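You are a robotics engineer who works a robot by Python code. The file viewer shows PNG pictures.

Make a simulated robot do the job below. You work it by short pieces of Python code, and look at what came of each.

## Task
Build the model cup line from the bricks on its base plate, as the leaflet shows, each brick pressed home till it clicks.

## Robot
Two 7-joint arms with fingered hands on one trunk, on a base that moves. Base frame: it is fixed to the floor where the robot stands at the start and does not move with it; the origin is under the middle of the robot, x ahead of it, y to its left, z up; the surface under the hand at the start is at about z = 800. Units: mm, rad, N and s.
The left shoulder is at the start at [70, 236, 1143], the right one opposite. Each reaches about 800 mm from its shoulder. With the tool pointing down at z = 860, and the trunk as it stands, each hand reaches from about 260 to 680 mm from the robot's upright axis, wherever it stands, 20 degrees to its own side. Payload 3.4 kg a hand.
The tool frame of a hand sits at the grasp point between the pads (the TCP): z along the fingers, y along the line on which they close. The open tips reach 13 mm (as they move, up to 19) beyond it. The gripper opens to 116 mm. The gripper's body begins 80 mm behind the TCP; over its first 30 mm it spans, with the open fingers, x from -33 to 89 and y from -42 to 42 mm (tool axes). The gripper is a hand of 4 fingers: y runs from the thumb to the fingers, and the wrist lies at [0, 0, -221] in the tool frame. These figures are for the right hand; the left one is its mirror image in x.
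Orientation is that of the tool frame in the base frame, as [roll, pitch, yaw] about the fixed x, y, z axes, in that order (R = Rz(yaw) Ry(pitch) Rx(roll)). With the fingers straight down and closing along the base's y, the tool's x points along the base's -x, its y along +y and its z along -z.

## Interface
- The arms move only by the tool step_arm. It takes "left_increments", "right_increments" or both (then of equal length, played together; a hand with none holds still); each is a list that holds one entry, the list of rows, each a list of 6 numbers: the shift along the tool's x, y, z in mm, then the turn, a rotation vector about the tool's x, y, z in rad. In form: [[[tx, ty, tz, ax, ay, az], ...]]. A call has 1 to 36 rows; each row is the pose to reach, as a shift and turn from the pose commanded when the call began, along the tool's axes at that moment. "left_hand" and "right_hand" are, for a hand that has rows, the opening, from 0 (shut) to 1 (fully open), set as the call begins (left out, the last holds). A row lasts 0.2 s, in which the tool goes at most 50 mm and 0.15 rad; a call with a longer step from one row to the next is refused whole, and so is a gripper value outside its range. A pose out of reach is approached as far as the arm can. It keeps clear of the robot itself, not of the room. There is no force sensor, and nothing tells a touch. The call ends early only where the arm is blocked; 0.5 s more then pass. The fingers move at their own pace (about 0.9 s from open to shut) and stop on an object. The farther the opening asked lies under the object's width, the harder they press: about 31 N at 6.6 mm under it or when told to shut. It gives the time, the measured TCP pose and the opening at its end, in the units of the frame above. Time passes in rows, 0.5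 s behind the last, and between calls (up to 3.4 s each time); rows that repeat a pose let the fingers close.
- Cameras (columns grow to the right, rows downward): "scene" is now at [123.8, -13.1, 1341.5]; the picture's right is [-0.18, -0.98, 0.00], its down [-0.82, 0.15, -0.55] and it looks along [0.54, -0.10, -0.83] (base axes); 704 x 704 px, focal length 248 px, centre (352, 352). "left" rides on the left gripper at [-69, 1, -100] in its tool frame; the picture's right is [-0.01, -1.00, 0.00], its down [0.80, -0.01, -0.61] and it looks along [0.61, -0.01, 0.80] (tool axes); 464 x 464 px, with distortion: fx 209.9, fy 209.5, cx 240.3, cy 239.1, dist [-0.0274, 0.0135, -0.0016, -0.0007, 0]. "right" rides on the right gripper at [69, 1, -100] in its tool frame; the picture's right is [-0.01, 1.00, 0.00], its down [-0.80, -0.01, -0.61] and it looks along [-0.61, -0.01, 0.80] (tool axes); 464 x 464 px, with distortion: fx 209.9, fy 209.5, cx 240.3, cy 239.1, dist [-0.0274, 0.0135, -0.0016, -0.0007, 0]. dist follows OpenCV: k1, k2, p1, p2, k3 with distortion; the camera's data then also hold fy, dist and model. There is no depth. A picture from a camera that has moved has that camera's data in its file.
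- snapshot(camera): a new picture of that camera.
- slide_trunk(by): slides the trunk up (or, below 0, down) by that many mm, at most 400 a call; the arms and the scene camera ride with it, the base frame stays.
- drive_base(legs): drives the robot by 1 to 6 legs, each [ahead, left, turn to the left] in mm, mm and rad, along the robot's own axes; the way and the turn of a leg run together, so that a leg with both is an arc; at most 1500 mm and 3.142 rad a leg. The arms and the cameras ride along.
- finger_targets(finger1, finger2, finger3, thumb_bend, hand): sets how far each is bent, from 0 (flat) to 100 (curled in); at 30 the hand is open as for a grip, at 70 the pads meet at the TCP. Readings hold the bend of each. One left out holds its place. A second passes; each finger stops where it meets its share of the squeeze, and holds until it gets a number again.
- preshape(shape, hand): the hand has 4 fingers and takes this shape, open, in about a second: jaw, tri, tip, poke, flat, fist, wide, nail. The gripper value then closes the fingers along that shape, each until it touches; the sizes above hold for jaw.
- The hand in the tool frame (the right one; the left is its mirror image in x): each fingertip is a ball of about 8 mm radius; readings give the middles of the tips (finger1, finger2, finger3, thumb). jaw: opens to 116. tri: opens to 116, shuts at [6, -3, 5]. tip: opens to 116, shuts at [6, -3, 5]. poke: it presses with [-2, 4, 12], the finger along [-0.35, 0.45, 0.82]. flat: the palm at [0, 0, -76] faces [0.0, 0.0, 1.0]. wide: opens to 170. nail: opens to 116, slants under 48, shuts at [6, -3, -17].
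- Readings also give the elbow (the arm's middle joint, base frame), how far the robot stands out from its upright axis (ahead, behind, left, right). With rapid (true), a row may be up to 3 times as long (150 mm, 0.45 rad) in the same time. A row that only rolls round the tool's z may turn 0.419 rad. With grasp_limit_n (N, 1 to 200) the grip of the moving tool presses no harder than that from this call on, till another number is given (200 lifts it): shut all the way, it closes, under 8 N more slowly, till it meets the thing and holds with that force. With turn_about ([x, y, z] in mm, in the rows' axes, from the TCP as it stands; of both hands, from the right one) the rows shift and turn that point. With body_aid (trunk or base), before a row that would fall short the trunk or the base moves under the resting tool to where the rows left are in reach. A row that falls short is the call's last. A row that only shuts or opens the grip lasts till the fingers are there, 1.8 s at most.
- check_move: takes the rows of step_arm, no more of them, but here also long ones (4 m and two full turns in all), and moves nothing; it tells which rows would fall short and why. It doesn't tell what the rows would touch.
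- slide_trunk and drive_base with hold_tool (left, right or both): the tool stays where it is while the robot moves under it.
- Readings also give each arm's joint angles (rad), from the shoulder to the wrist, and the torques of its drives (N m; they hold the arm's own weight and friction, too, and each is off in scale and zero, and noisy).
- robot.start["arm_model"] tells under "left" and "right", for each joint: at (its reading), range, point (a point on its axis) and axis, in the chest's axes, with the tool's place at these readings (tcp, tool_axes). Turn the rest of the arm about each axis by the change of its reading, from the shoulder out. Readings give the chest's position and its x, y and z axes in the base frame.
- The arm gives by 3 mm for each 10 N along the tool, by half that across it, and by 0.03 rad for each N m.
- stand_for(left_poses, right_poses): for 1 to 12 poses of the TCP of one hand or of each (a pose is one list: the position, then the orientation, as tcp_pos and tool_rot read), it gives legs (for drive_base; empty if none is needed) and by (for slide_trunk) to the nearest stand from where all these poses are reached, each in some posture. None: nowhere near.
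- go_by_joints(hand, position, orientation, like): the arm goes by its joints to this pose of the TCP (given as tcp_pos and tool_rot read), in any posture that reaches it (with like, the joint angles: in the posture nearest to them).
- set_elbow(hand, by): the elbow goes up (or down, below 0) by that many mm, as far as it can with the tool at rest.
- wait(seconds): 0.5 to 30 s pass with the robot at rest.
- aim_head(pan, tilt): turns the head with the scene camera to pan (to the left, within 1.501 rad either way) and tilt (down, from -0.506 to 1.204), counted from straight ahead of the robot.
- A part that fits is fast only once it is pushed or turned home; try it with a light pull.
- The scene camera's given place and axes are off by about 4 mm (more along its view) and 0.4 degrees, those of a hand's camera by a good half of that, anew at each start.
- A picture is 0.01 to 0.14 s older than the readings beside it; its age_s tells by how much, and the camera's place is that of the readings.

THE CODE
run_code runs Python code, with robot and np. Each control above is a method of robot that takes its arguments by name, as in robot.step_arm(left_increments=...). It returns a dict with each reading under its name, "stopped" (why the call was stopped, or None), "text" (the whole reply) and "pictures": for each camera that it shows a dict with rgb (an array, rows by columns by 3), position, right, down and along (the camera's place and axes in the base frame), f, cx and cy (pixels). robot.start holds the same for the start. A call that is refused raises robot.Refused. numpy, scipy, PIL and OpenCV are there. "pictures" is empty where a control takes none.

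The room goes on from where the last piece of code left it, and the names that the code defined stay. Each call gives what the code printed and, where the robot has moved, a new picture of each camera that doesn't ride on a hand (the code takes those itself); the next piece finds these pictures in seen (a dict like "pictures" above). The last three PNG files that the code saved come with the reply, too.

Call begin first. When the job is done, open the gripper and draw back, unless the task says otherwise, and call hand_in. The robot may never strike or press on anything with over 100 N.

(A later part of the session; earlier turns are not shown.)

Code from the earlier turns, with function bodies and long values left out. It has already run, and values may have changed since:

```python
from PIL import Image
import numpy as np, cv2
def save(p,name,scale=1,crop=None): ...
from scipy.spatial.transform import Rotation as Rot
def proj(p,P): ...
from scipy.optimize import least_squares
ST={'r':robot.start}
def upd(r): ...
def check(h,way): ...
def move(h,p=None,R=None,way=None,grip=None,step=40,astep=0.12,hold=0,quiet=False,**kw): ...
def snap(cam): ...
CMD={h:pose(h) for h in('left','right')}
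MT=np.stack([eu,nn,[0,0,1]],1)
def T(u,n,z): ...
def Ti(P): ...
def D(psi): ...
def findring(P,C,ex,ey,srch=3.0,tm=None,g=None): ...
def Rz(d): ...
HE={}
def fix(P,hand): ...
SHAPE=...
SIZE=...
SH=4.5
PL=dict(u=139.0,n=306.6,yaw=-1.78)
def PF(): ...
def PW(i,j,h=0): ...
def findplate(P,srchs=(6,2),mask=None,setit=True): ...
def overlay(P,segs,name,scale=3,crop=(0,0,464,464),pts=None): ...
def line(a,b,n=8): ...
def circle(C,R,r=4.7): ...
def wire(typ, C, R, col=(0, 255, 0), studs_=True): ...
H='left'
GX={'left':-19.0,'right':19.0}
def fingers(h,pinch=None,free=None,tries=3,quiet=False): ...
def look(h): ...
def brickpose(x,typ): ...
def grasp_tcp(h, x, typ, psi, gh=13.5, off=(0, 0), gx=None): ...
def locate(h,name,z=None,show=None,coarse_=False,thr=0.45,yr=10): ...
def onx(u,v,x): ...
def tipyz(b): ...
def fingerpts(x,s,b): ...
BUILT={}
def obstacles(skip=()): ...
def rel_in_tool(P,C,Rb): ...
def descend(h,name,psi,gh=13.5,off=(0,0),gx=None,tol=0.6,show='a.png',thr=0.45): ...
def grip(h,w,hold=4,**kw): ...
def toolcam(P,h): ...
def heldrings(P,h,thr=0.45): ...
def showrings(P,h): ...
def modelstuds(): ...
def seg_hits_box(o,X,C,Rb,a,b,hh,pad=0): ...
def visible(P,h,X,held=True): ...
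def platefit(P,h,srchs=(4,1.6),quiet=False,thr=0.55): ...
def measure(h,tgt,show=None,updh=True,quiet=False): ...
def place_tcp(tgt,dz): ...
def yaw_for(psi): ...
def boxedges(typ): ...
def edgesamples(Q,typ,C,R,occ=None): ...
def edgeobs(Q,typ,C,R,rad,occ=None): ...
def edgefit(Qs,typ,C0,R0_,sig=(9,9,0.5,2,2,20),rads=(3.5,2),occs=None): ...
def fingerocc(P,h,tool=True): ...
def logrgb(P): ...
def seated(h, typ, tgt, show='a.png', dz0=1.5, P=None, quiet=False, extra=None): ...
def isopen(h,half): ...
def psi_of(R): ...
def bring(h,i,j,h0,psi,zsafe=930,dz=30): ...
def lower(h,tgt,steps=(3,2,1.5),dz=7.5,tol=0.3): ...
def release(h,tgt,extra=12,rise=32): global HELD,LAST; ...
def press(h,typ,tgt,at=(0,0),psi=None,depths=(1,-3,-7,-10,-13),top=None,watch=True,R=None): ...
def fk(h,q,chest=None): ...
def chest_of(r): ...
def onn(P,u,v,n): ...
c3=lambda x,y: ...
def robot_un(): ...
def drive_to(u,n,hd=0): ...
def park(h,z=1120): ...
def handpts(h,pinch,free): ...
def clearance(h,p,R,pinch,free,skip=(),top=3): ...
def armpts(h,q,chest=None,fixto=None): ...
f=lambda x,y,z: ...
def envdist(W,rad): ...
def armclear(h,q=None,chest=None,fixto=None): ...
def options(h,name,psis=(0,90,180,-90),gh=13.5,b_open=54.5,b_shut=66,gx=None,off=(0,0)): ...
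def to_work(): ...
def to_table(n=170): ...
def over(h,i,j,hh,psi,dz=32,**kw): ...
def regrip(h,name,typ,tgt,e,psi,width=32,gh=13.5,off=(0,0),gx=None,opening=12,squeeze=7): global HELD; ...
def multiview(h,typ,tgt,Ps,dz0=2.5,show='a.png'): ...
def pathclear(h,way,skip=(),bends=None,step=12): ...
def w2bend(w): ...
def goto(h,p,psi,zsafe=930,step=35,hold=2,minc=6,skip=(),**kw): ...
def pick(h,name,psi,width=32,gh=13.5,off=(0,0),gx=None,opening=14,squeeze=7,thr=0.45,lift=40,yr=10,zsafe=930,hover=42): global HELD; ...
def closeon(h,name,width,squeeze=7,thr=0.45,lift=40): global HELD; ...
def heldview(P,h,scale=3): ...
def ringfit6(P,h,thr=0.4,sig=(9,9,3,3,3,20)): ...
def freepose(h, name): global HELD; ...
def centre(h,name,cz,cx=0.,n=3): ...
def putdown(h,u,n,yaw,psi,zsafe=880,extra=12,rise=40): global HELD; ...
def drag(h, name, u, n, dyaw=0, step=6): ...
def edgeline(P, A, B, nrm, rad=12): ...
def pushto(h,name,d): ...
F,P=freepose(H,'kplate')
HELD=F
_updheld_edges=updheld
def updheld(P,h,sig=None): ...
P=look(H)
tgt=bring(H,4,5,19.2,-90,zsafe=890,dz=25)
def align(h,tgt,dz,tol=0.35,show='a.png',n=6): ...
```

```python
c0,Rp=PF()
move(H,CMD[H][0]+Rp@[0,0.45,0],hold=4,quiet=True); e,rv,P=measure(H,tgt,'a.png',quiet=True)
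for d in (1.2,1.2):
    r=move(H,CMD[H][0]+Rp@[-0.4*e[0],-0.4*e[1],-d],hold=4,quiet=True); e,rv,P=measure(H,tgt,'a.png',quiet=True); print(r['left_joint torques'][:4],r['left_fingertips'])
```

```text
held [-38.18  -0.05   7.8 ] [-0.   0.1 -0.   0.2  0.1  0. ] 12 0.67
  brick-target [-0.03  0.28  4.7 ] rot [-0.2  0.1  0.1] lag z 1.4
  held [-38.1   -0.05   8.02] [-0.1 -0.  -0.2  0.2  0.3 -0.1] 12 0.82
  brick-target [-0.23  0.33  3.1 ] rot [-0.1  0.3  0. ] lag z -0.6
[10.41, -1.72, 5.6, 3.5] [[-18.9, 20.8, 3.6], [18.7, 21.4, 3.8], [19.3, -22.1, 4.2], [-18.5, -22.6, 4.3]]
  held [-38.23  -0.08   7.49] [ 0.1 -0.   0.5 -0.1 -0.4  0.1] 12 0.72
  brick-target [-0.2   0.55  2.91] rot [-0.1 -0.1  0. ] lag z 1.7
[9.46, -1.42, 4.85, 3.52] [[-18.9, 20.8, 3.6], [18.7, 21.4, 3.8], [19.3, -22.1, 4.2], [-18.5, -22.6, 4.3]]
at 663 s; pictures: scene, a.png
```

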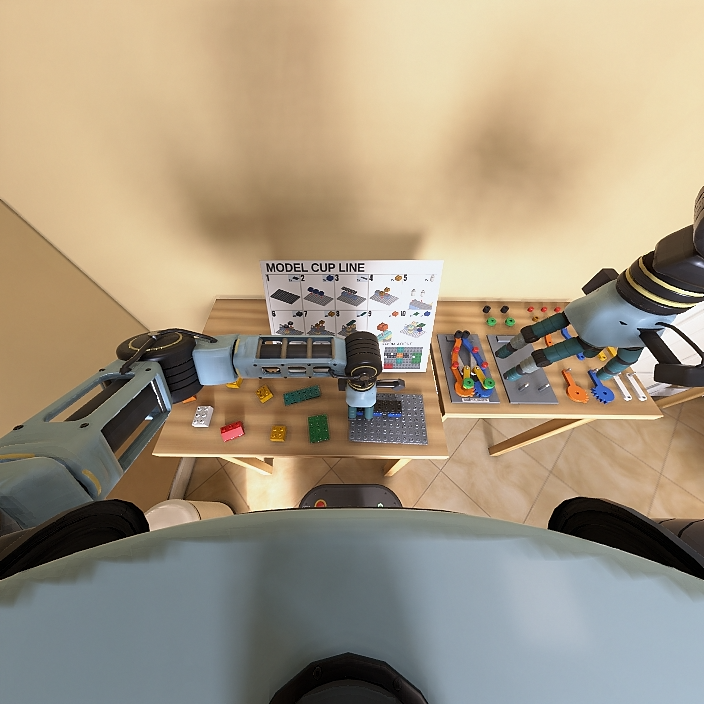

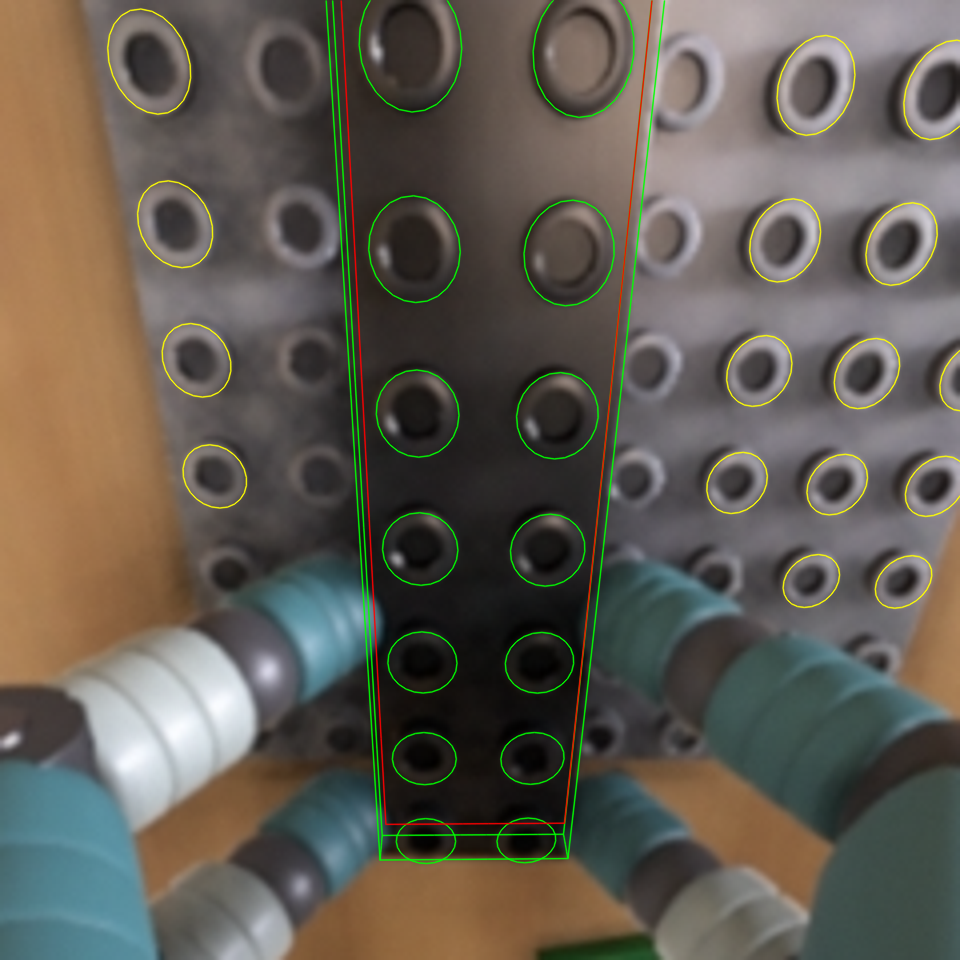

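```python
e,x,P1=release(H,tgt,rise=45)
over(H,4,5,25.6,0,dz=45); P2=look(H)
over(H,4,5,25.6,180,dz=45); P3=look(H)
multiview(H,'82',tgt,[P2,P3])
```

```text
grip 44 -> 43.8 [[-18.6, 29.8, 3.9], [18.8, 29.5, 4.3], [18.6, -29.7, 5.4], [-19.5, -29.8, 4.8]] z 835.4
  sits [-0.62  0.76  5.19] rot [-2.  -2.8  0.4] rms 0.87 86 ring heights [2.9, 2.0, 3.0, 2.8, 3.0, 2.6, 3.8, 2.7, 3.8] studs 34
  views 2 edges [-0.18  0.13  3.  ] rot [ 1.7 -0.6  0.1] rms 0.56 | rings [-0.14  0.19  3.6 ] [3.8, 2.8, 3.5, 2.8, 3.7, 3.5, 3.9, 3.1, 3.1, 5.7]
at 676 s; pictures: scene, b.png, a.png
```

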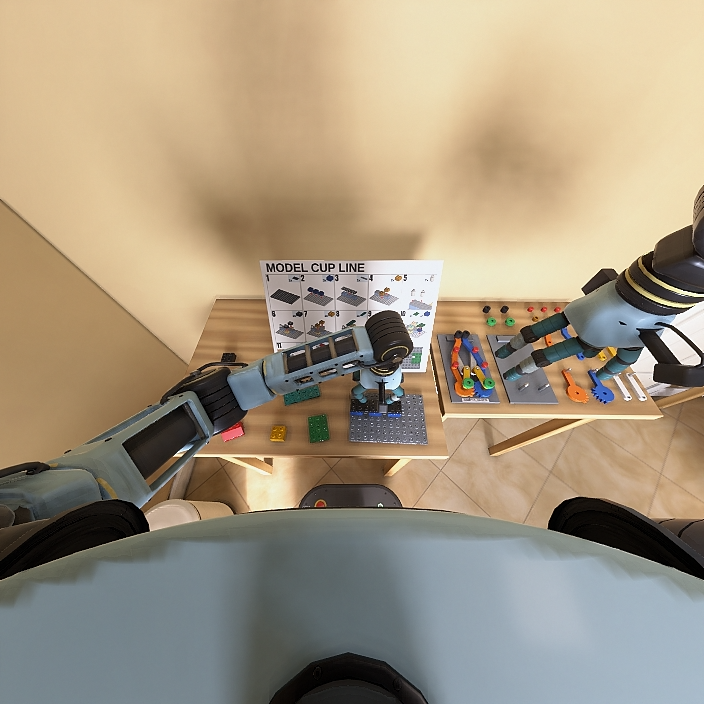

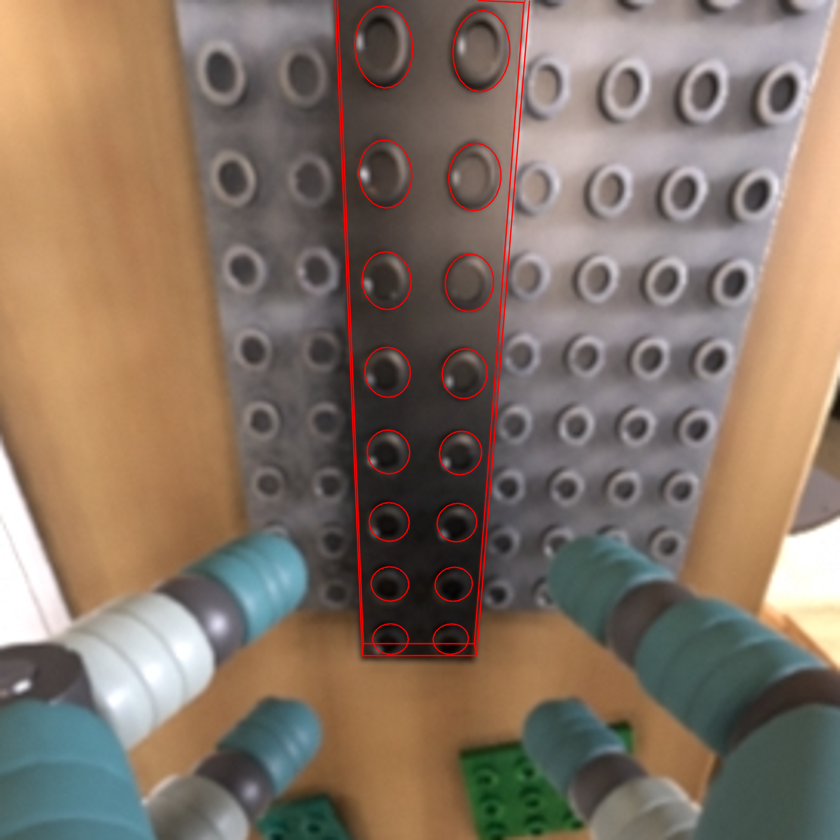

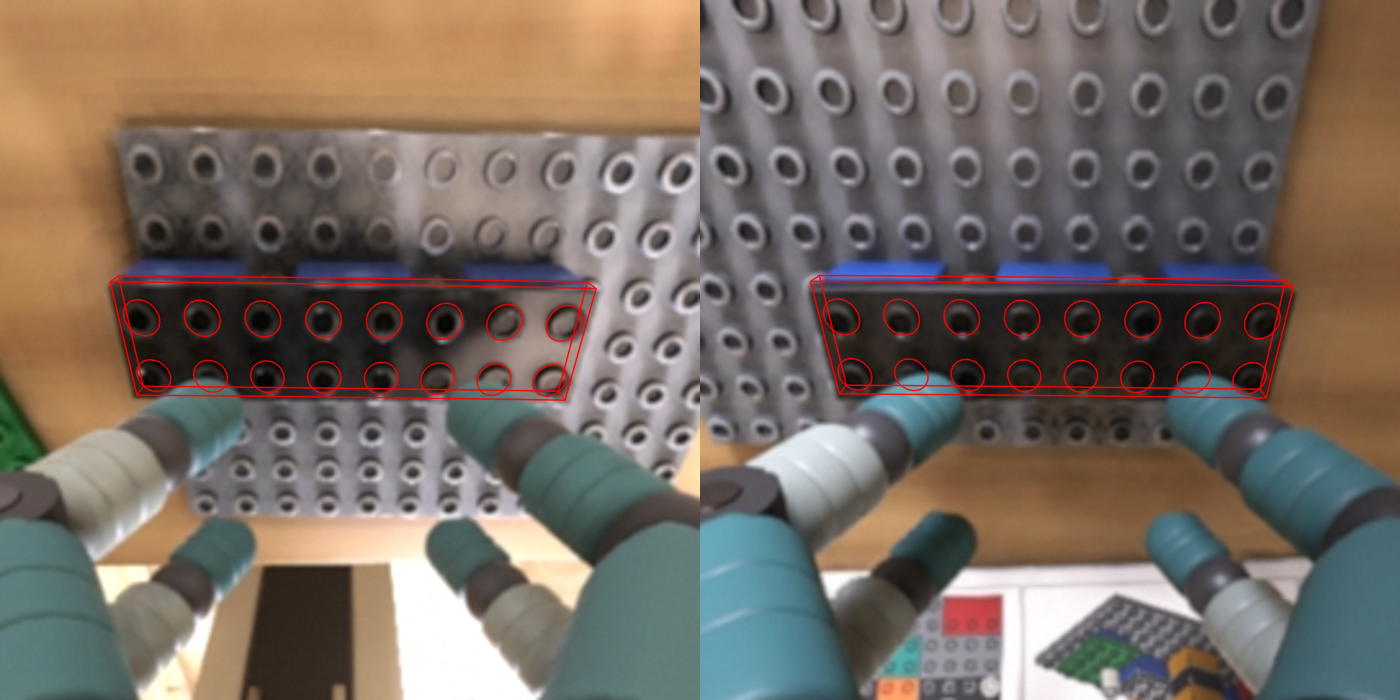

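```python
press(H,'82',tgt,psi=180,depths=(1,-3,-7,-10,-13,-16),watch=False)
grip(H,50,hold=3); over(H,4,5,25.6,180,dz=45); P3=look(H); over(H,4,5,25.6,90,dz=45); P2=look(H)
multiview(H,'82',tgt,[P2,P3],1.0)
```

```text
press 1 z-z0 3.3 [8.09, -3.28, 3.18, 3.58] [ 0.7 -0.3]
 press -3 z-z0 3.6 [5.08, -1.46, 1.24, 1.27] [ 0.1 -0.9]
 press -7 z-z0 4.4 [3.01, 0.83, -0.57, -0.83] [ 1.7 -0.9]
 press -10 z-z0 1.5 [0.69, 2.71, -1.95, -1.66] [ 2.5 -1.1]
 press -13 z-z0 -1.4 [0.27, 2.95, -2.69, -2.05] [ 2.5 -1.2]
 press -16 z-z0 -2.1 [-0.51, 3.91, -3.82, -3.35] [ 4.1 -2. ]
grip 50 -> 49.7 [[-18.9, 33.1, 4.9], [19.0, 32.9, 5.5], [19.1, -32.5, 4.7], [-19.4, -33.1, 5.3]] z 866.1
  views 2 edges [-0.06  0.85 -0.73] rot [ 6.  -0.3  0. ] rms 0.58 | rings [-0.3  -0.2   0.35] [-0.2, -0.6, 0.4, 0.1, 0.2, 1.6, 0.0, 0.7, 0.8, 0.6]
at 693 s; pictures: scene, a.png
```

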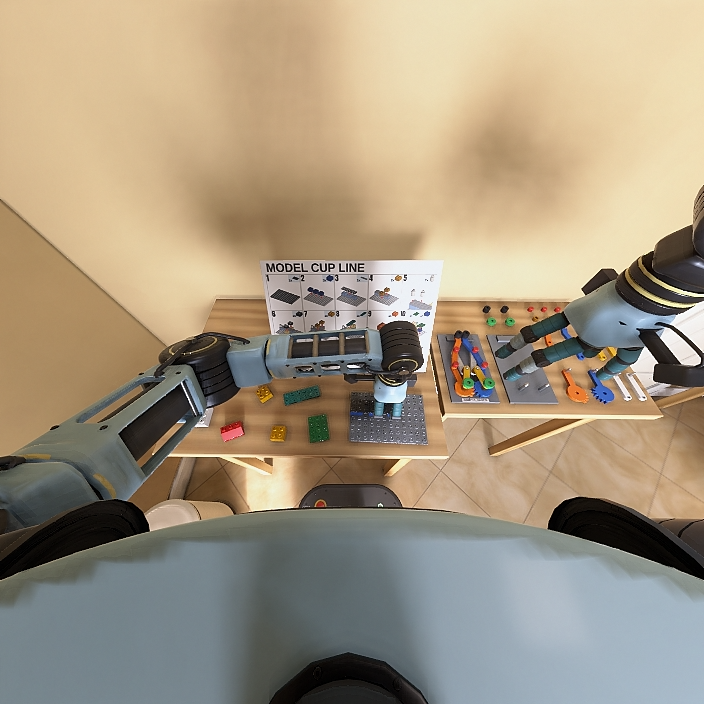

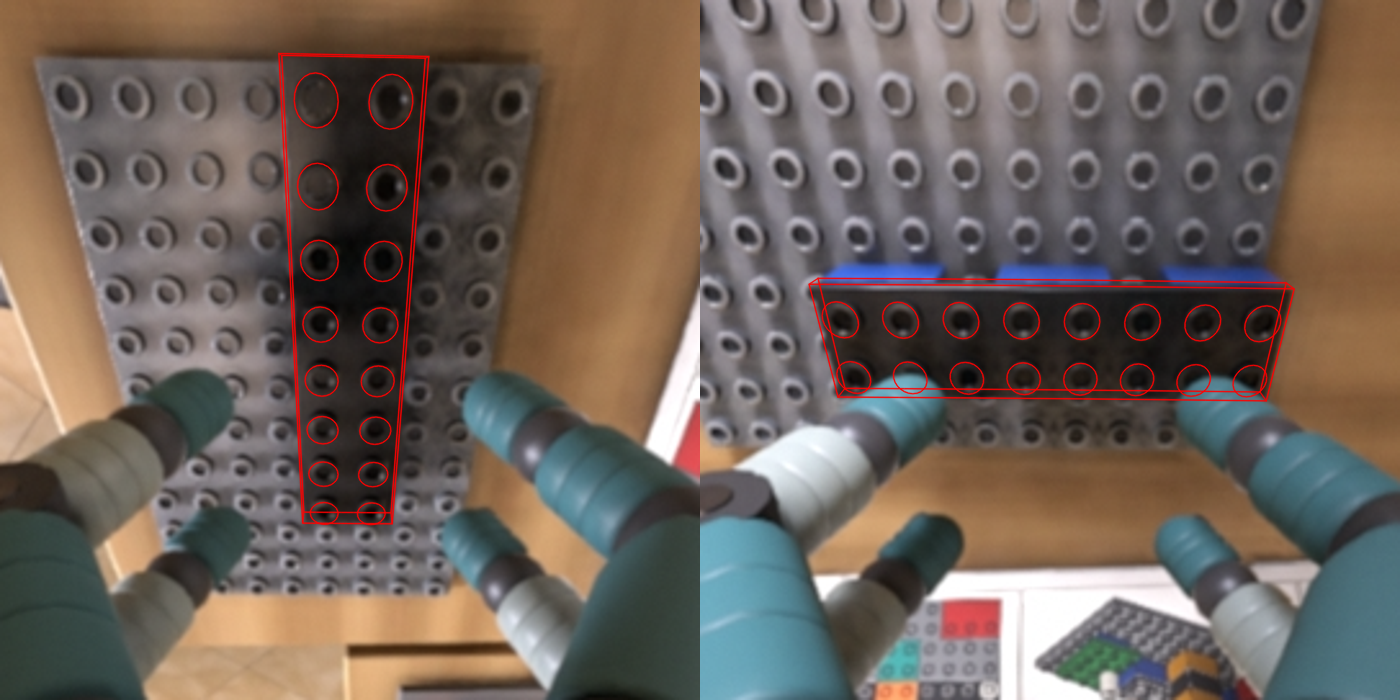

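```python
over(H,7,5,25.6,0,dz=40)
press(H,'82',tgt,at=(3,0),psi=0,depths=(1,-3,-7,-11,-14),watch=False)
press(H,'82',tgt,at=(-3,0),psi=0,depths=(1,-3,-7,-11,-14),watch=False)
grip(H,50,hold=3)
BUILT['kplate']=('82',4,5,19.2,0)
goto(H,T(-250,330,1000),60,quiet=True)
# low side view with the right camera
def sideview(h,target,az,el,dist,name='a.png',tilt=4,scale=4,crop=(70,10,410,190),go=True):
    # camera at 'dist' from target, seen from azimuth az (deg from -n toward +u) and elevation el; fingers above the line of sight
    a,e=np.radians([az,el]); d=MT@np.array([np.sin(a)*np.cos(e),-np.cos(a)*np.cos(e),np.sin(e)])
    cam=target+d*dist; z0=-d; side=np.cross(z0,[0,0,1.]); side/=np.linalg.norm(side); up=np.cross(side,z0)
    t=np.radians(tilt); z=z0*np.cos(t)-up*np.sin(t); xc=-(up*np.cos(t)+z0*np.sin(t))*np.sign(GX[h]); y=np.cross(z,xc)
    R=np.stack([xc,y,z],1); return cam-R@HE[h][0],R
p,R=sideview('right',PW(4,4,20),10,22,175); print(Ti(p),clearance('right',p,R,30,30))
print(check('right',[(T(260,260,1000),D(0)),(p+[0,0,40],R),(p,R)]))
```

```text
press 1 z-z0 1.5 [9.78, -2.91, 5.98, 2.99] [ 0.1 -0.4]
 press -3 z-z0 -0.2 [8.01, -3.04, 3.69, 2.35] [ 0.4 -0.6]
 press -7 z-z0 -0.7 [5.93, -2.26, 1.66, 1.52] [ 0.  -0.6]
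 press -11 z-z0 0.5 [3.04, -1.5, -0.9, 0.7] [-0.1 -0.5]
 press -14 z-z0 -1.8 [0.54, -1.28, -2.26, 0.09] [-0.1  0.3]
 press 1 z-z0 3.0 [9.84, -1.84, 6.01, 2.69] [0.2 0.1]
 press -3 z-z0 0.1 [8.08, -2.13, 3.51, 3.08] [-0.5 -0.6]
 press -7 z-z0 -0.4 [6.27, -1.14, 1.31, 1.6] [-0.8 -0.6]
 press -11 z-z0 -0.6 [4.31, -0.82, 0.16, 0.14] [-0.2  0.1]
 press -14 z-z0 -2.6 [1.49, 0.09, -2.23, -0.25] [-1.6  0.3]
grip 50 -> 49.7 [[-19.3, 33.3, 4.2], [19.6, 32.2, 4.8], [19.0, -31.7, 5.6], [-19.0, -33.7, 4.9]] z 866.7
[ 93.941 299.112 910.65 ] [(50.9, 'kplate'), (56.8, 'b3'), (72.2, 'b1')]
right hand would fall short: row 1, 2, 3 (row 1: joint 4 at its end (1 is at the shoulder); short by 99.0 mm and 0.0 rad; another posture of the arm reaches the last pose; with body_aid the robot looks for a place from which the rows are in reach)
right fingertips at the last pose, as now bent (base frame): [[257.0, -124.0, 891.0], [272.0, -127.0, 926.0], [250.0, -257.0, 926.0], [234.0, -254.0, 892.0]]
at 721 s; pictures: scene
```

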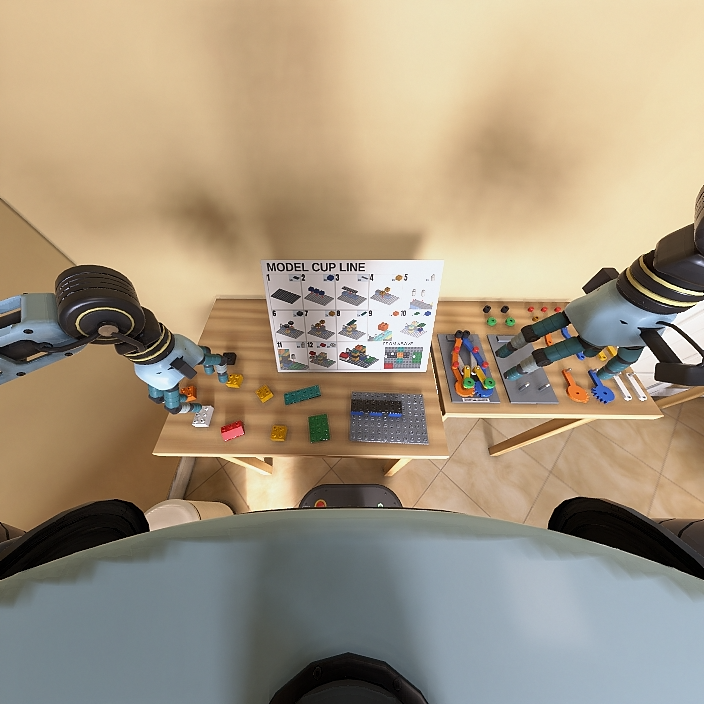

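```python
for az,el,dist in [(35,28,185),(50,25,190),(65,22,190)]:
    p,R=sideview('right',PW(5,4,20),az,el,dist); print(az,Ti(p),clearance('right',p,R,30,30,top=1),check('right',[(T(330,330,1000),D(20)),(p+[0,0,40],R),(p,R)])[:200])
```

```text
35 [123.772 303.774 918.508] [(60.5, 'kplate')] right hand would fall short: row 2, 3 (row 2: joint 4 at its end (1 is at the shoulder); short by 182.0 mm and 0.908 rad; the last pose is in reach with the trunk moved by 50.0 mm; with body_aid the r
50 [137.567 303.863 918.687] [(61.1, 'kplate')] right hand would fall short: row 2, 3 (row 2: joint 4 at its end (1 is at the shoulder); short by 169.0 mm and 1.012 rad; another posture of the arm reaches the last pose; with body_aid the robot look
65 [148.056 311.474 916.269] [(57.2, 'kplate')] right hand would fall short: row 2, 3 (row 2: joint 4 at its end (1 is at the shoulder); short by 154.0 mm and 1.1 rad; another posture of the arm reaches the last pose; with body_aid the robot looks
at 721 s; pictures: scene
```

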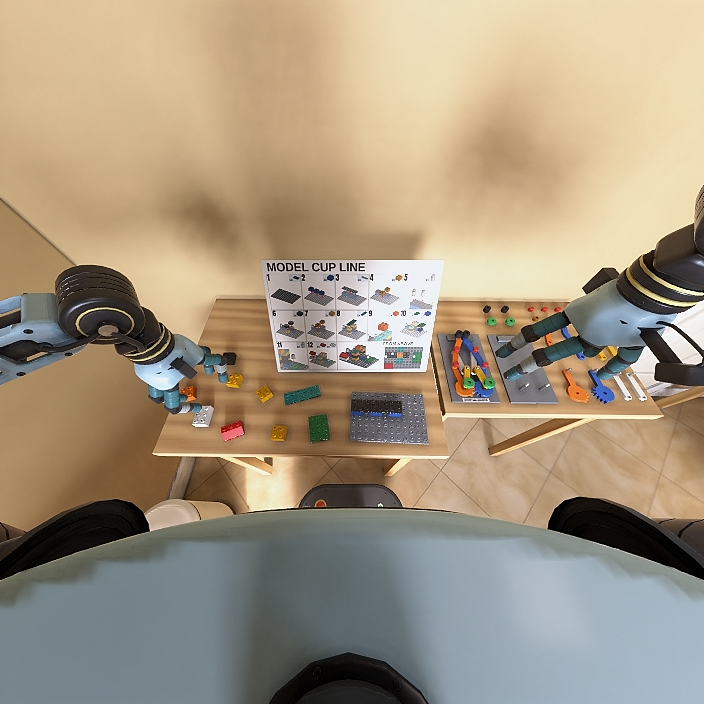

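```python
def look(h):
    P=fix(snap(h),h); P['hand']=h; return P
def rview(i,j,hh,psi,zsafe=930,h='right'):
    goto(h,PW(i,j,hh),psi+PL['yaw'],zsafe=zsafe,quiet=True,hold=3,minc=10); return look(h)
goto('right',T(230,330,1000),0,zsafe=1000,quiet=True)
Pa=rview(4,3.0,52,0,zsafe=880); save(Pa,'b.png',4,(90,130,390,330))
Pb=rview(4,6.0,56,165,zsafe=880)
multiview('right','82',tgt,[Pa,Pb],0.2)
goto('right',T(330,310,1080),0,zsafe=950,quiet=True)
```

```text
path clearance (9.0, 'kplate', array([ 87., 317., 859.]))
Traceback (most recent call last):
  File "code95", line 7, in <module>
    Pa=rview(4,3.0,52,0,zsafe=880); save(Pa,'b.png',4,(90,130,390,330))
  File "code95", line 5, in rview
    goto(h,PW(i,j,hh),psi+PL['yaw'],zsafe=zsafe,quiet=True,hold=3,minc=10); return look(h)
    ~~~~^^^^^^^^^^^^^^^^^^^^^^^^^^^^^^^^^^^^^^^^^^^^^^^^^^^^^^^^^^^^^^^^^^
  File "code72", line 27, in goto
    if c[0]<minc: raise Exception('path too tight')
                  ^^^^^^^^^^^^^^^^^^^^^^^^^^^^^^^^^
Exception: path too tight
at 723 s; pictures: scene
```

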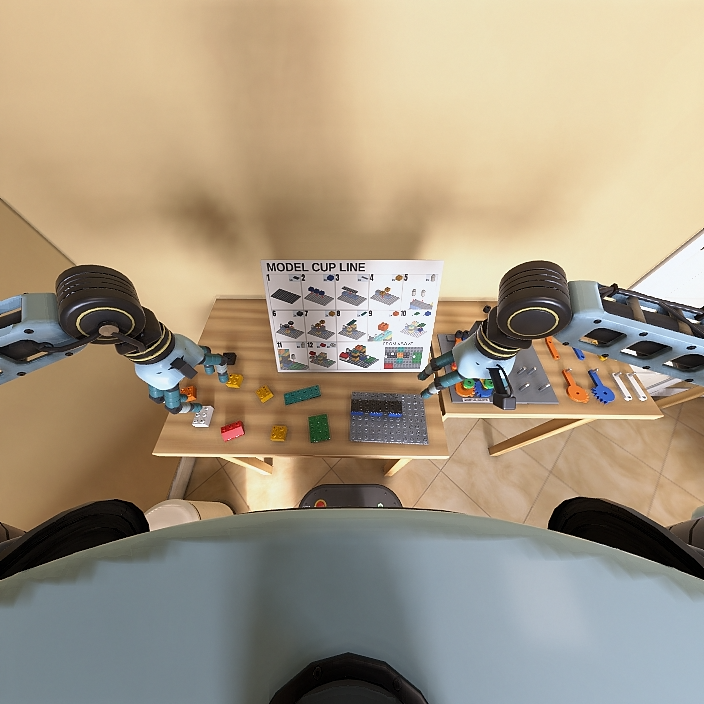

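```python
Pa=rview(4,3.0,57,0,zsafe=880); save(Pa,'b.png',4,(90,130,390,330))
Pb=rview(4,6.0,60,165,zsafe=880)
multiview('right','82',tgt,[Pa,Pb],0.2)
goto('right',T(330,310,1080),0,zsafe=950,quiet=True)
```

```text
path clearance (14.0, 'kplate', array([ 87., 317., 864.]))
  path clearance (17.1, 'kplate', array([ 90., 365., 867.]))
  views 2 edges [0.07 0.59 0.36] rot [0.6 0.  0.2] rms 0.34 | rings [-0.    0.04  0.14] [0.1, 0.1, 0.1, 0.0, 0.2, 0.2, 0.2, 0.1, 0.1, 0.1, 0.1, 0.2, 0.1, 0.2, 0.2, 0.3]
at 737 s; pictures: scene, b.png, a.png
```

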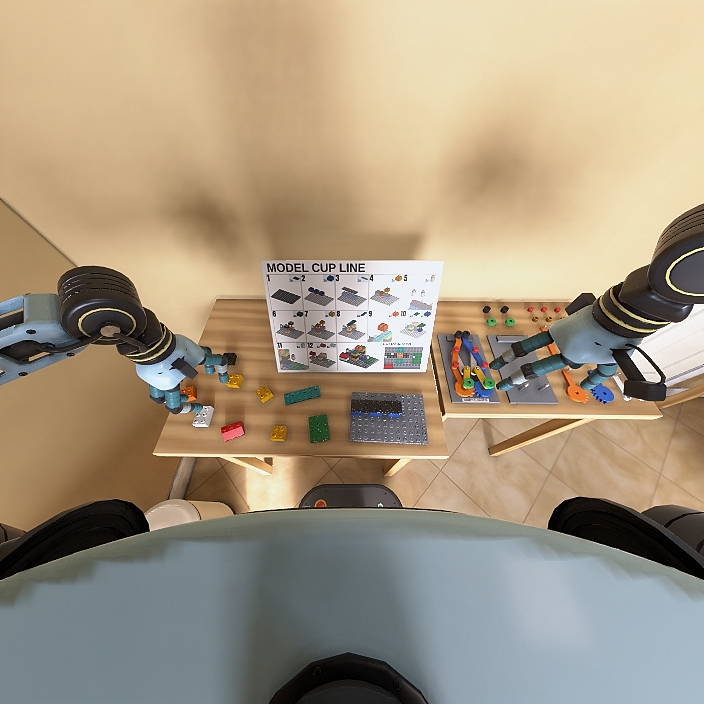

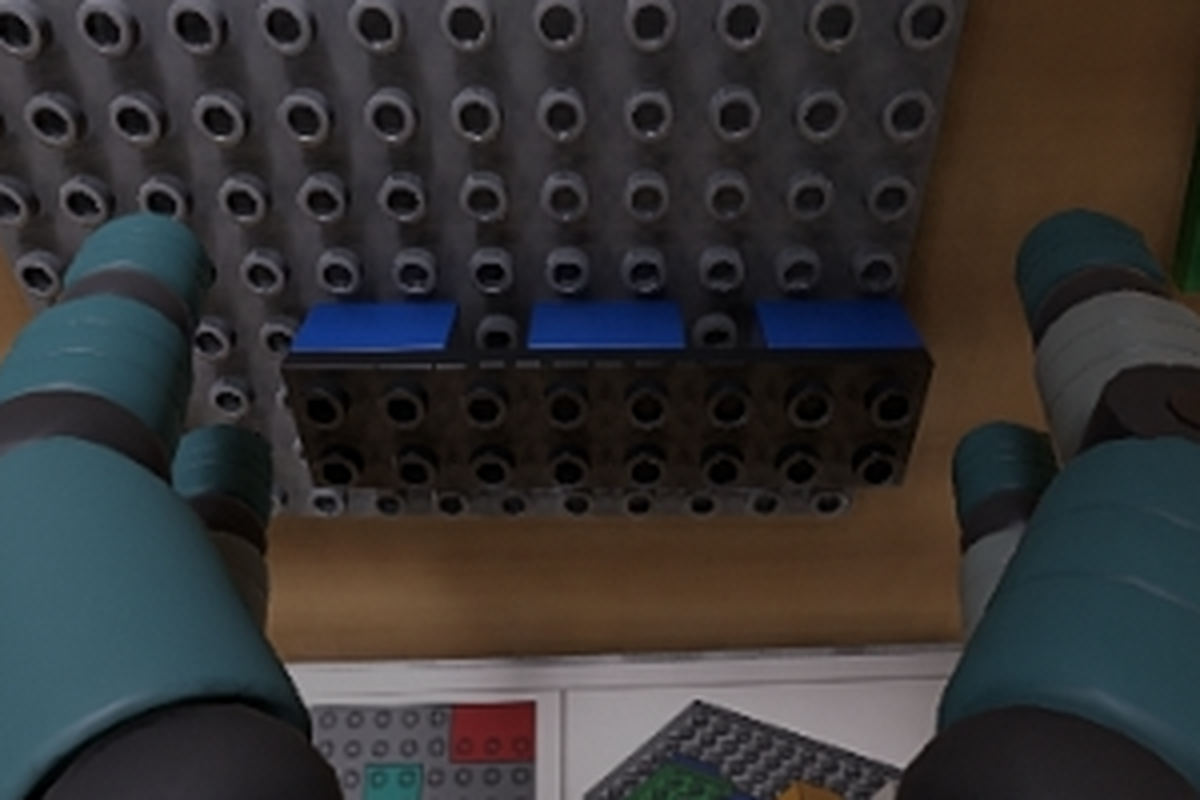

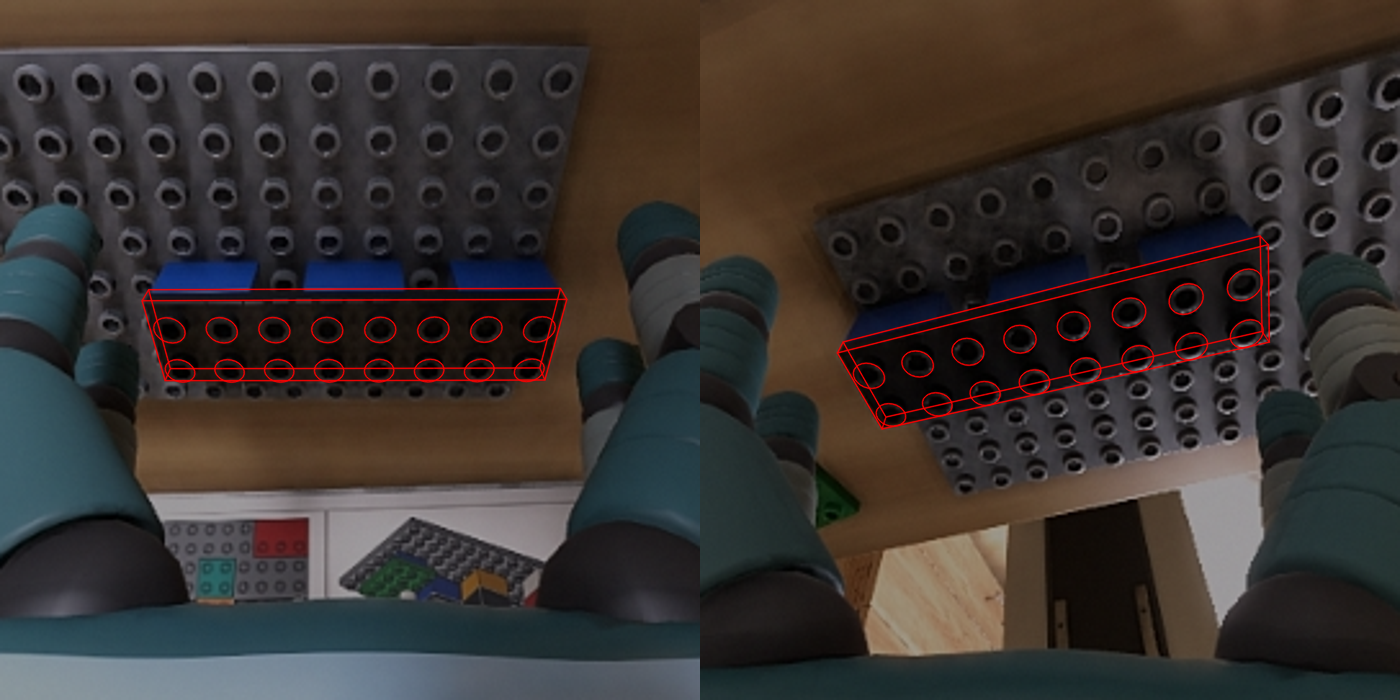

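```python
def builtocc(P,h):
    p,R=P['tcp']; o=P['position']; c0,Rp=PF(); fo=fingerocc(P,h)
    def occ(X):
        ok=fo(X); W=p+X@R.T
        for nme,(ty,i2,j2,h2,y2) in BUILT.items():
            a,b,hh=SIZE[ty]; ok&=~seg_hits_box(o,W,PW(i2,j2,h2),Rp@Rz(y2),a*8,b*8,hh+SH,1.5)
        return ok
    return occ
def _updheld_edges(P,h,sig=(9,9,0.3,1.5,1.5,20)):
    Q=toolcam(P,h); c=HELD['c'].copy(); R=HELD['R']
    Rl=HELD['Rp']@Rz(np.degrees(Rot.from_matrix(HELD['Rp'].T@R).as_rotvec()[2]))
    mid=c+R@[0,0,12.]; c=mid-Rl@[0,0,12.]; c=c+Rl[:,2]*(HELD['zp']-c[2])/Rl[2,2]; R=Rl
    C,R,x,rms,n=edgefit(Q,HELD['typ'],c,R,sig,occs=[builtocc(P,h)])
    d=C-HELD['c']; HELD['c'],HELD['R']=C,R
    if np.abs(d).max()>0.4 or rms>0.7 or np.abs(x[3:5]).max()>2: print('  held',C.round(2),'x',x.round(1),'rms',round(rms,2),n)
def lower(h,tgt,steps=(3,2,1.5),dz=7.5,tol=0.3,side=(0,0),updh=True):
    e,rv,P=measure(h,tgt,quiet=True); c0,Rp=PF()
    if np.any(side):
        move(h,CMD[h][0]-Rp@np.array([e[0]-side[0],e[1]-side[1],0]),Rz(-rv[2])@CMD[h][1],step=8,hold=3,quiet=True)
        e,rv,P=measure(h,tgt,quiet=True)
    move(h,CMD[h][0]-Rp@np.array([e[0]-side[0],e[1]-side[1],e[2]-dz-1.5]),step=6,hold=3,quiet=True)
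    align(h,tgt,dz,tol=tol,n=8)
    for d in steps:
        r=move(h,CMD[h][0]+Rp@[-0.4*e[0],-0.4*e[1],-d] if d!=steps[0] else CMD[h][0]-[0,0,d],step=2,hold=3,quiet=True); e,rv,P=measure(h,tgt,'a.png',quiet=True)
    return e,rv
options(H,'y1'); options(H,'y2')
```

```text
0 -4 [(32.5, 'green'), (38.7, 'red'), (71.3, 'teal')] [(37.0, 'green')]
90 86 [(21.4, 'green'), (32.3, 'teal'), (60.7, 'y2')] [(25.0, 'green')]
180 176 [(25.2, 'green'), (35.5, 'teal'), (38.1, 'y2')] [(30.0, 'teal')]
-90 -94 [(32.3, 'teal'), (37.3, 'y2'), (46.8, 'red')] [(36.9, 'teal')]
0 39 [(-2.1, 'teal'), (32.2, 'red'), (41.5, 'leaflet')] [(10.6, 'teal')]
90 129 [(-5.8, 'teal'), (17.7, 'leaflet'), (38.6, 'y3')] [(7.3, 'teal')]
180 219 [(16.9, 'y3'), (22.2, 'leaflet'), (24.4, 'teal')] [(22.1, 'y3')]
-90 -51 [(16.4, 'y3'), (28.4, 'teal'), (33.6, 'red')] [(25.7, 'y3')]
at 737 s; pictures: none, as the robot has not moved
```

```python
pick(H,'y1',0)
tgt=bring(H,5,3,0,0,zsafe=900,dz=40)
```

```text
left hand would fall short: row 1, 2, 3 (row 1: joint 4 at its end (1 is at the shoulder); short by 22.0 mm and 0.209 rad; another posture of the arm reaches the last pose; with body_aid the robot looks for a place from which the rows are in reach)
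left fingertips at the last pose, as now bent (base frame): [[338.0, 77.0, 858.0], [303.0, 92.0, 857.0], [277.0, 31.0, 857.0], [312.0, 16.0, 857.0]]
Traceback (most recent call last):
  File "code98", line 2, in <module>
    pick(H,'y1',0)
    ~~~~^^^^^^^^^^
  File "code72", line 35, in pick
    goto(h,p+[0,0,hover],psi+x[3],zsafe,grip=(width+opening)/116,hold=3)
    ~~~~^^^^^^^^^^^^^^^^^^^^^^^^^^^^^^^^^^^^^^^^^^^^^^^^^^^^^^^^^^^^^^^^
  File "code72", line 23, in goto
    if not t.startswith('every'): print(t); raise Exception('not in reach')
                                            ^^^^^^^^^^^^^^^^^^^^^^^^^^^^^^^
Exception: not in reach
at 737 s; pictures: scene
```

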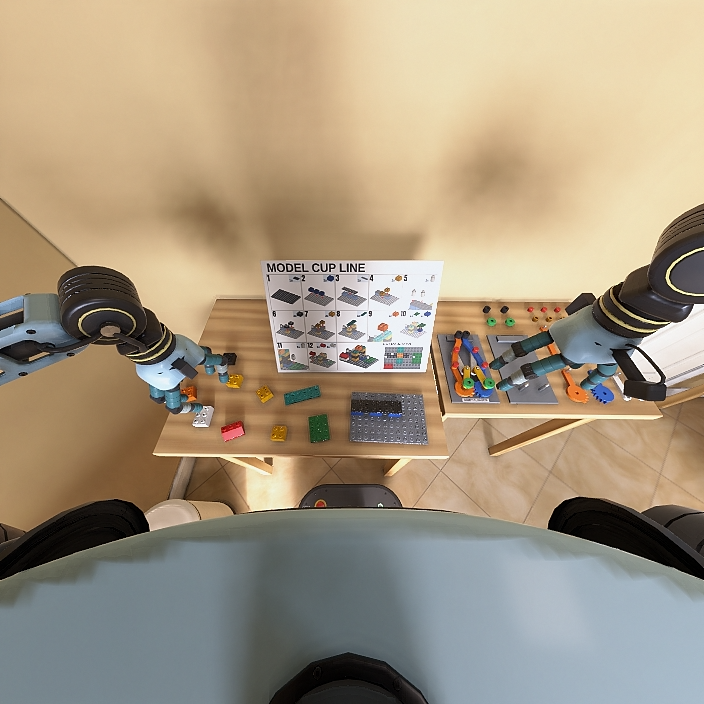

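```python
goto(H,T(-230,360,885),30,zsafe=885,quiet=True)
pick(H,'y1',0,zsafe=880)
tgt=bring(H,5,3,0,0,zsafe=890,dz=40)
```

```text
left at [307.8  54.5 862.2] err [0.  2.4 0.7] rot err [-0.002  0.002  0.002] w 45.3
y1 [-151.336  291.069  824.7     -3.548] rings 4 rms 0.07
y1 [-150.878  291.653  824.7     -3.687] rings 4 rms 0.18
  off [-0.336 -0.37  -0.8  ] -0.27
grip 34 -> 34.7 [[-18.2, 24.3, 4.7], [19.3, 25.4, 6.0], [18.9, -25.0, 4.1], [-18.9, -26.0, 5.3]] z 818.8
grip 25 -> 27.0 [[-19.2, 22.3, 4.5], [18.8, 17.0, 4.3], [19.6, -17.9, 4.4], [-18.7, -22.5, 4.0]] z 818.8
y1 [-151.84   291.663  824.7     -3.881] rings 4 rms 0.2
  held [-18.35   0.28  18.99] x [ 0.2 -0.9 -1.2 -0.4 -0.3  0.2] rms 0.29 56
in hand [-18.345   0.285  18.995]
lifted [-18.5     0.455  18.909]
(5, 3, 0, 0) clearance [(6.3, 'kplate'), (6.7, 'b3'), (7.2, 'b2')]
left at [ 247.3 -194.8  866.9] err [1.4 2.  0.6] rot err [-0.002  0.002 -0.003] w 26.0
  held [-18.59   0.6   19.72] x [-0.2 -0.1 -1.9 -0.2  0.7 -0.6] rms 0.36 55
  plate [120.2 331.1 807.6] -3.8 studs 49 / 58 rms 0.3
  brick-target [-2.36  0.5  39.54] rot [-0.1  0.8 -0.5] lag z 0.6
at 754 s; pictures: scene, b.png, a.png
```

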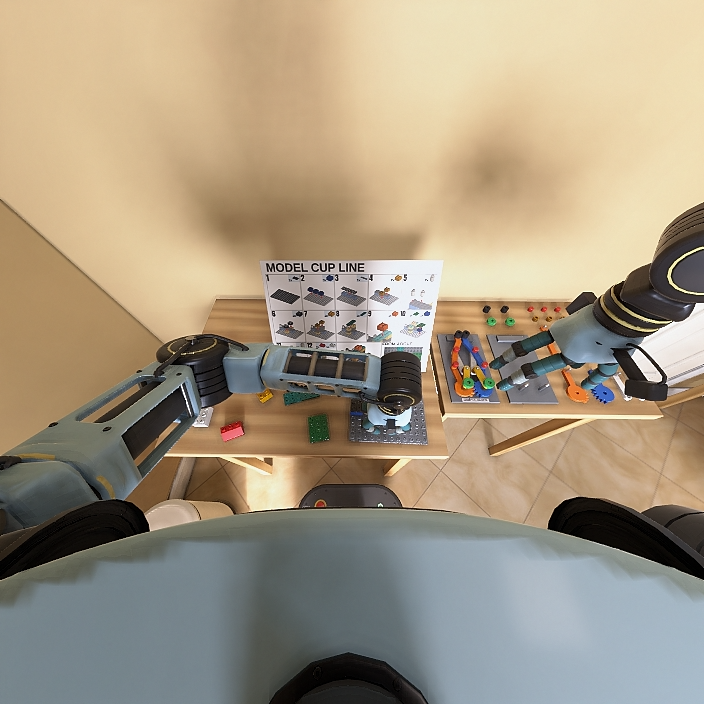

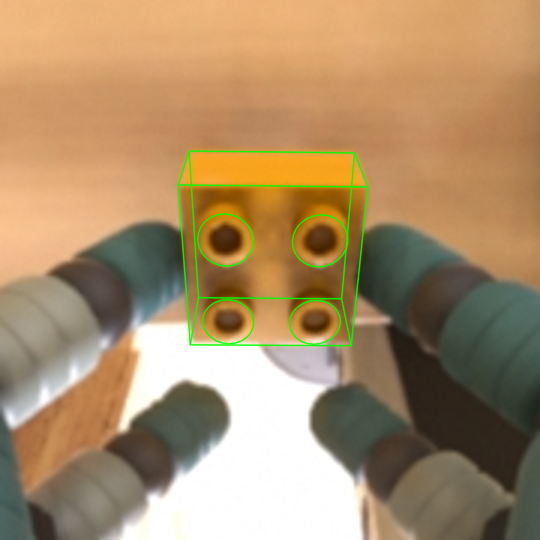

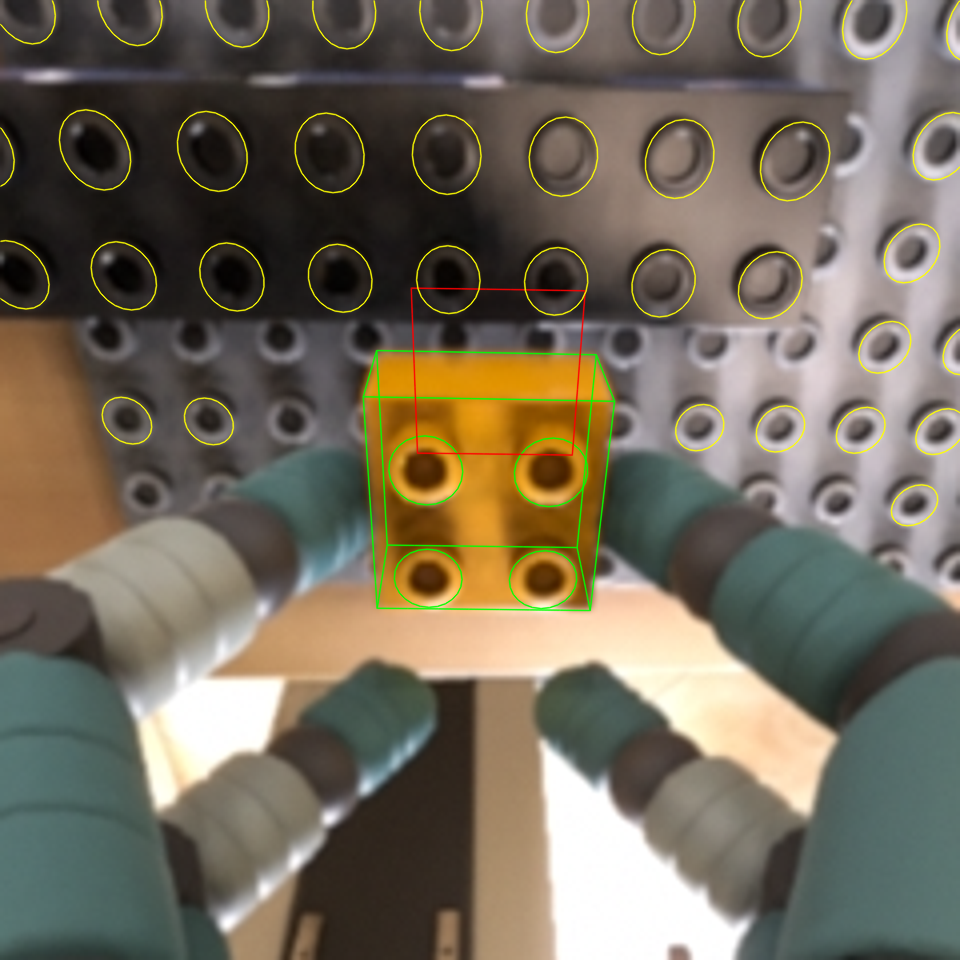

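```python
def combofit(Q,typ,C0,R0_,sig,occ,thr=0.45,wr=2.0,we_=0.8):
    S=SHAPE[typ]+[0,0,SIZE[typ][2]+SH]; x=np.zeros(7); po=lambda x:(C0+R0_@x[:3],R0_@Rot.from_rotvec(np.radians(x[3:6])).as_matrix())
    for rad in (3,1.8):
        C,R=po(x); X=C+S@R.T; v=occ(X+R[:,2]*.5); a=[findring(Q,X[k],R[:,0],R[:,1],rad) if v[k] else None for k in range(len(S))]
        ks=[k for k in range(len(S)) if a[k] is not None and a[k][1]>thr]; uv=np.array([a[k][0] for k in ks]).reshape(-1,2)
        S0,T0,W0=edgesamples(Q,typ,C,R,occ); Se,ue,ne,we=edgeobs(Q,typ,C,R,rad+.3,occ)
        sil=np.array([W0[np.abs(S0-s).sum(1).argmin()]==1 for s in Se]); cen=proj(Q,C+R[:,2]*SIZE[typ][2]/2)[0]
        out=np.sign(((ue-cen)*ne).sum(1))*sil
        def f(x):
            C,R=po(x); return np.r_[wr*(proj(Q,C+S[ks]@R.T)-uv).ravel() if ks else [],we_*(((proj(Q,C+Se@R.T)-ue)*ne).sum(1)+x[6]*out)*we,x/np.array(list(sig)+[1.0])*0.8]
        s=least_squares(f,x,loss='soft_l1',f_scale=0.5); x=s.x
    return (*po(x),x,float(np.sqrt(np.mean(s.fun[:-7]**2))),len(ks))
def _updheld_edges(P,h,sig=(9,9,0.5,1.2,1.5,20),verbose=False):
    Q=toolcam(P,h); c=HELD['c'].copy(); R=HELD['R']
    Rl=HELD['Rp']@Rz(np.degrees(Rot.from_matrix(HELD['Rp'].T@R).as_rotvec()[2]))
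    mid=c+R@[0,0,12.]; c=mid-Rl@[0,0,12.]; c=c+Rl[:,2]*(HELD['zp']-c[2])/Rl[2,2]; R=Rl
    C,R,x,rms,n=combofit(Q,HELD['typ'],c,R,sig,builtocc(P,h))
    d=C-HELD['c']; HELD['c'],HELD['R']=C,R
    if verbose or np.abs(d).max()>0.4 or rms>0.7 or np.abs(x[3:5]).max()>2: print('  held',C.round(2),'x',x.round(1),'rms',round(rms,2),n)
P=look(H); print(HELD['zp'])
_updheld_edges(P,H,(9,9,9,1.2,1.5,20),True); _updheld_edges(P,H,verbose=True)
```

```text
17.7790174498865
  held [-18.93   0.56  19.09] x [-0.1  0.3 -1.3 -0.3  0.7  0.4 -0.3] rms 0.28 4
  held [-19.39   0.63  18.16] x [-0.2  0.4 -0.4 -0.2  0.8 -0.1 -0.6] rms 0.3 4
at 754 s; pictures: none, as the robot has not moved
```

```python
e,rv=lower(H,tgt,side=(0,-2.5))
print(ST['r']['left_joint torques'][:4])
```

```text
brick-target [-2.43  1.3  41.09] rot [-0.1  1.  -0.3] lag z 0.6
  held [-19.16   0.25  18.21] x [ 0.2 -0.3 -0.4 -0.6 -0.2  0.2 -0.5] rms 0.44 4
  brick-target [-0.53 -2.55 41.32] rot [-0.5 -0.1  0.4] lag z 0.4
  plate [120.6 330.6 807.1] -3.77 studs 35 / 56 rms 0.33
  brick-target [ 0.41 -3.49  9.39] rot [-0.8  0.2  0.5] lag z 0.8
  brick-target [ 0.27 -0.68  8.13] rot [-1.1  0.2  0.3] lag z 0.6
  brick-target [-0.09  0.15  7.65] rot [-1.4 -0.2  0.1] lag z 0.7
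  brick-target [-0.05  0.27  4.61] rot [-0.5  0.1  0. ] lag z 0.5
  brick-target [-0.07 -0.14  3.54] rot [-0.3  0.3 -0.1] lag z 2.1
  brick-target [-0.01 -0.67  2.52] rot [-0.4  0.1  0.1] lag z 1.5
[8.63, -2.52, 4.62, 3.8]
at 767 s; pictures: scene, a.png
```

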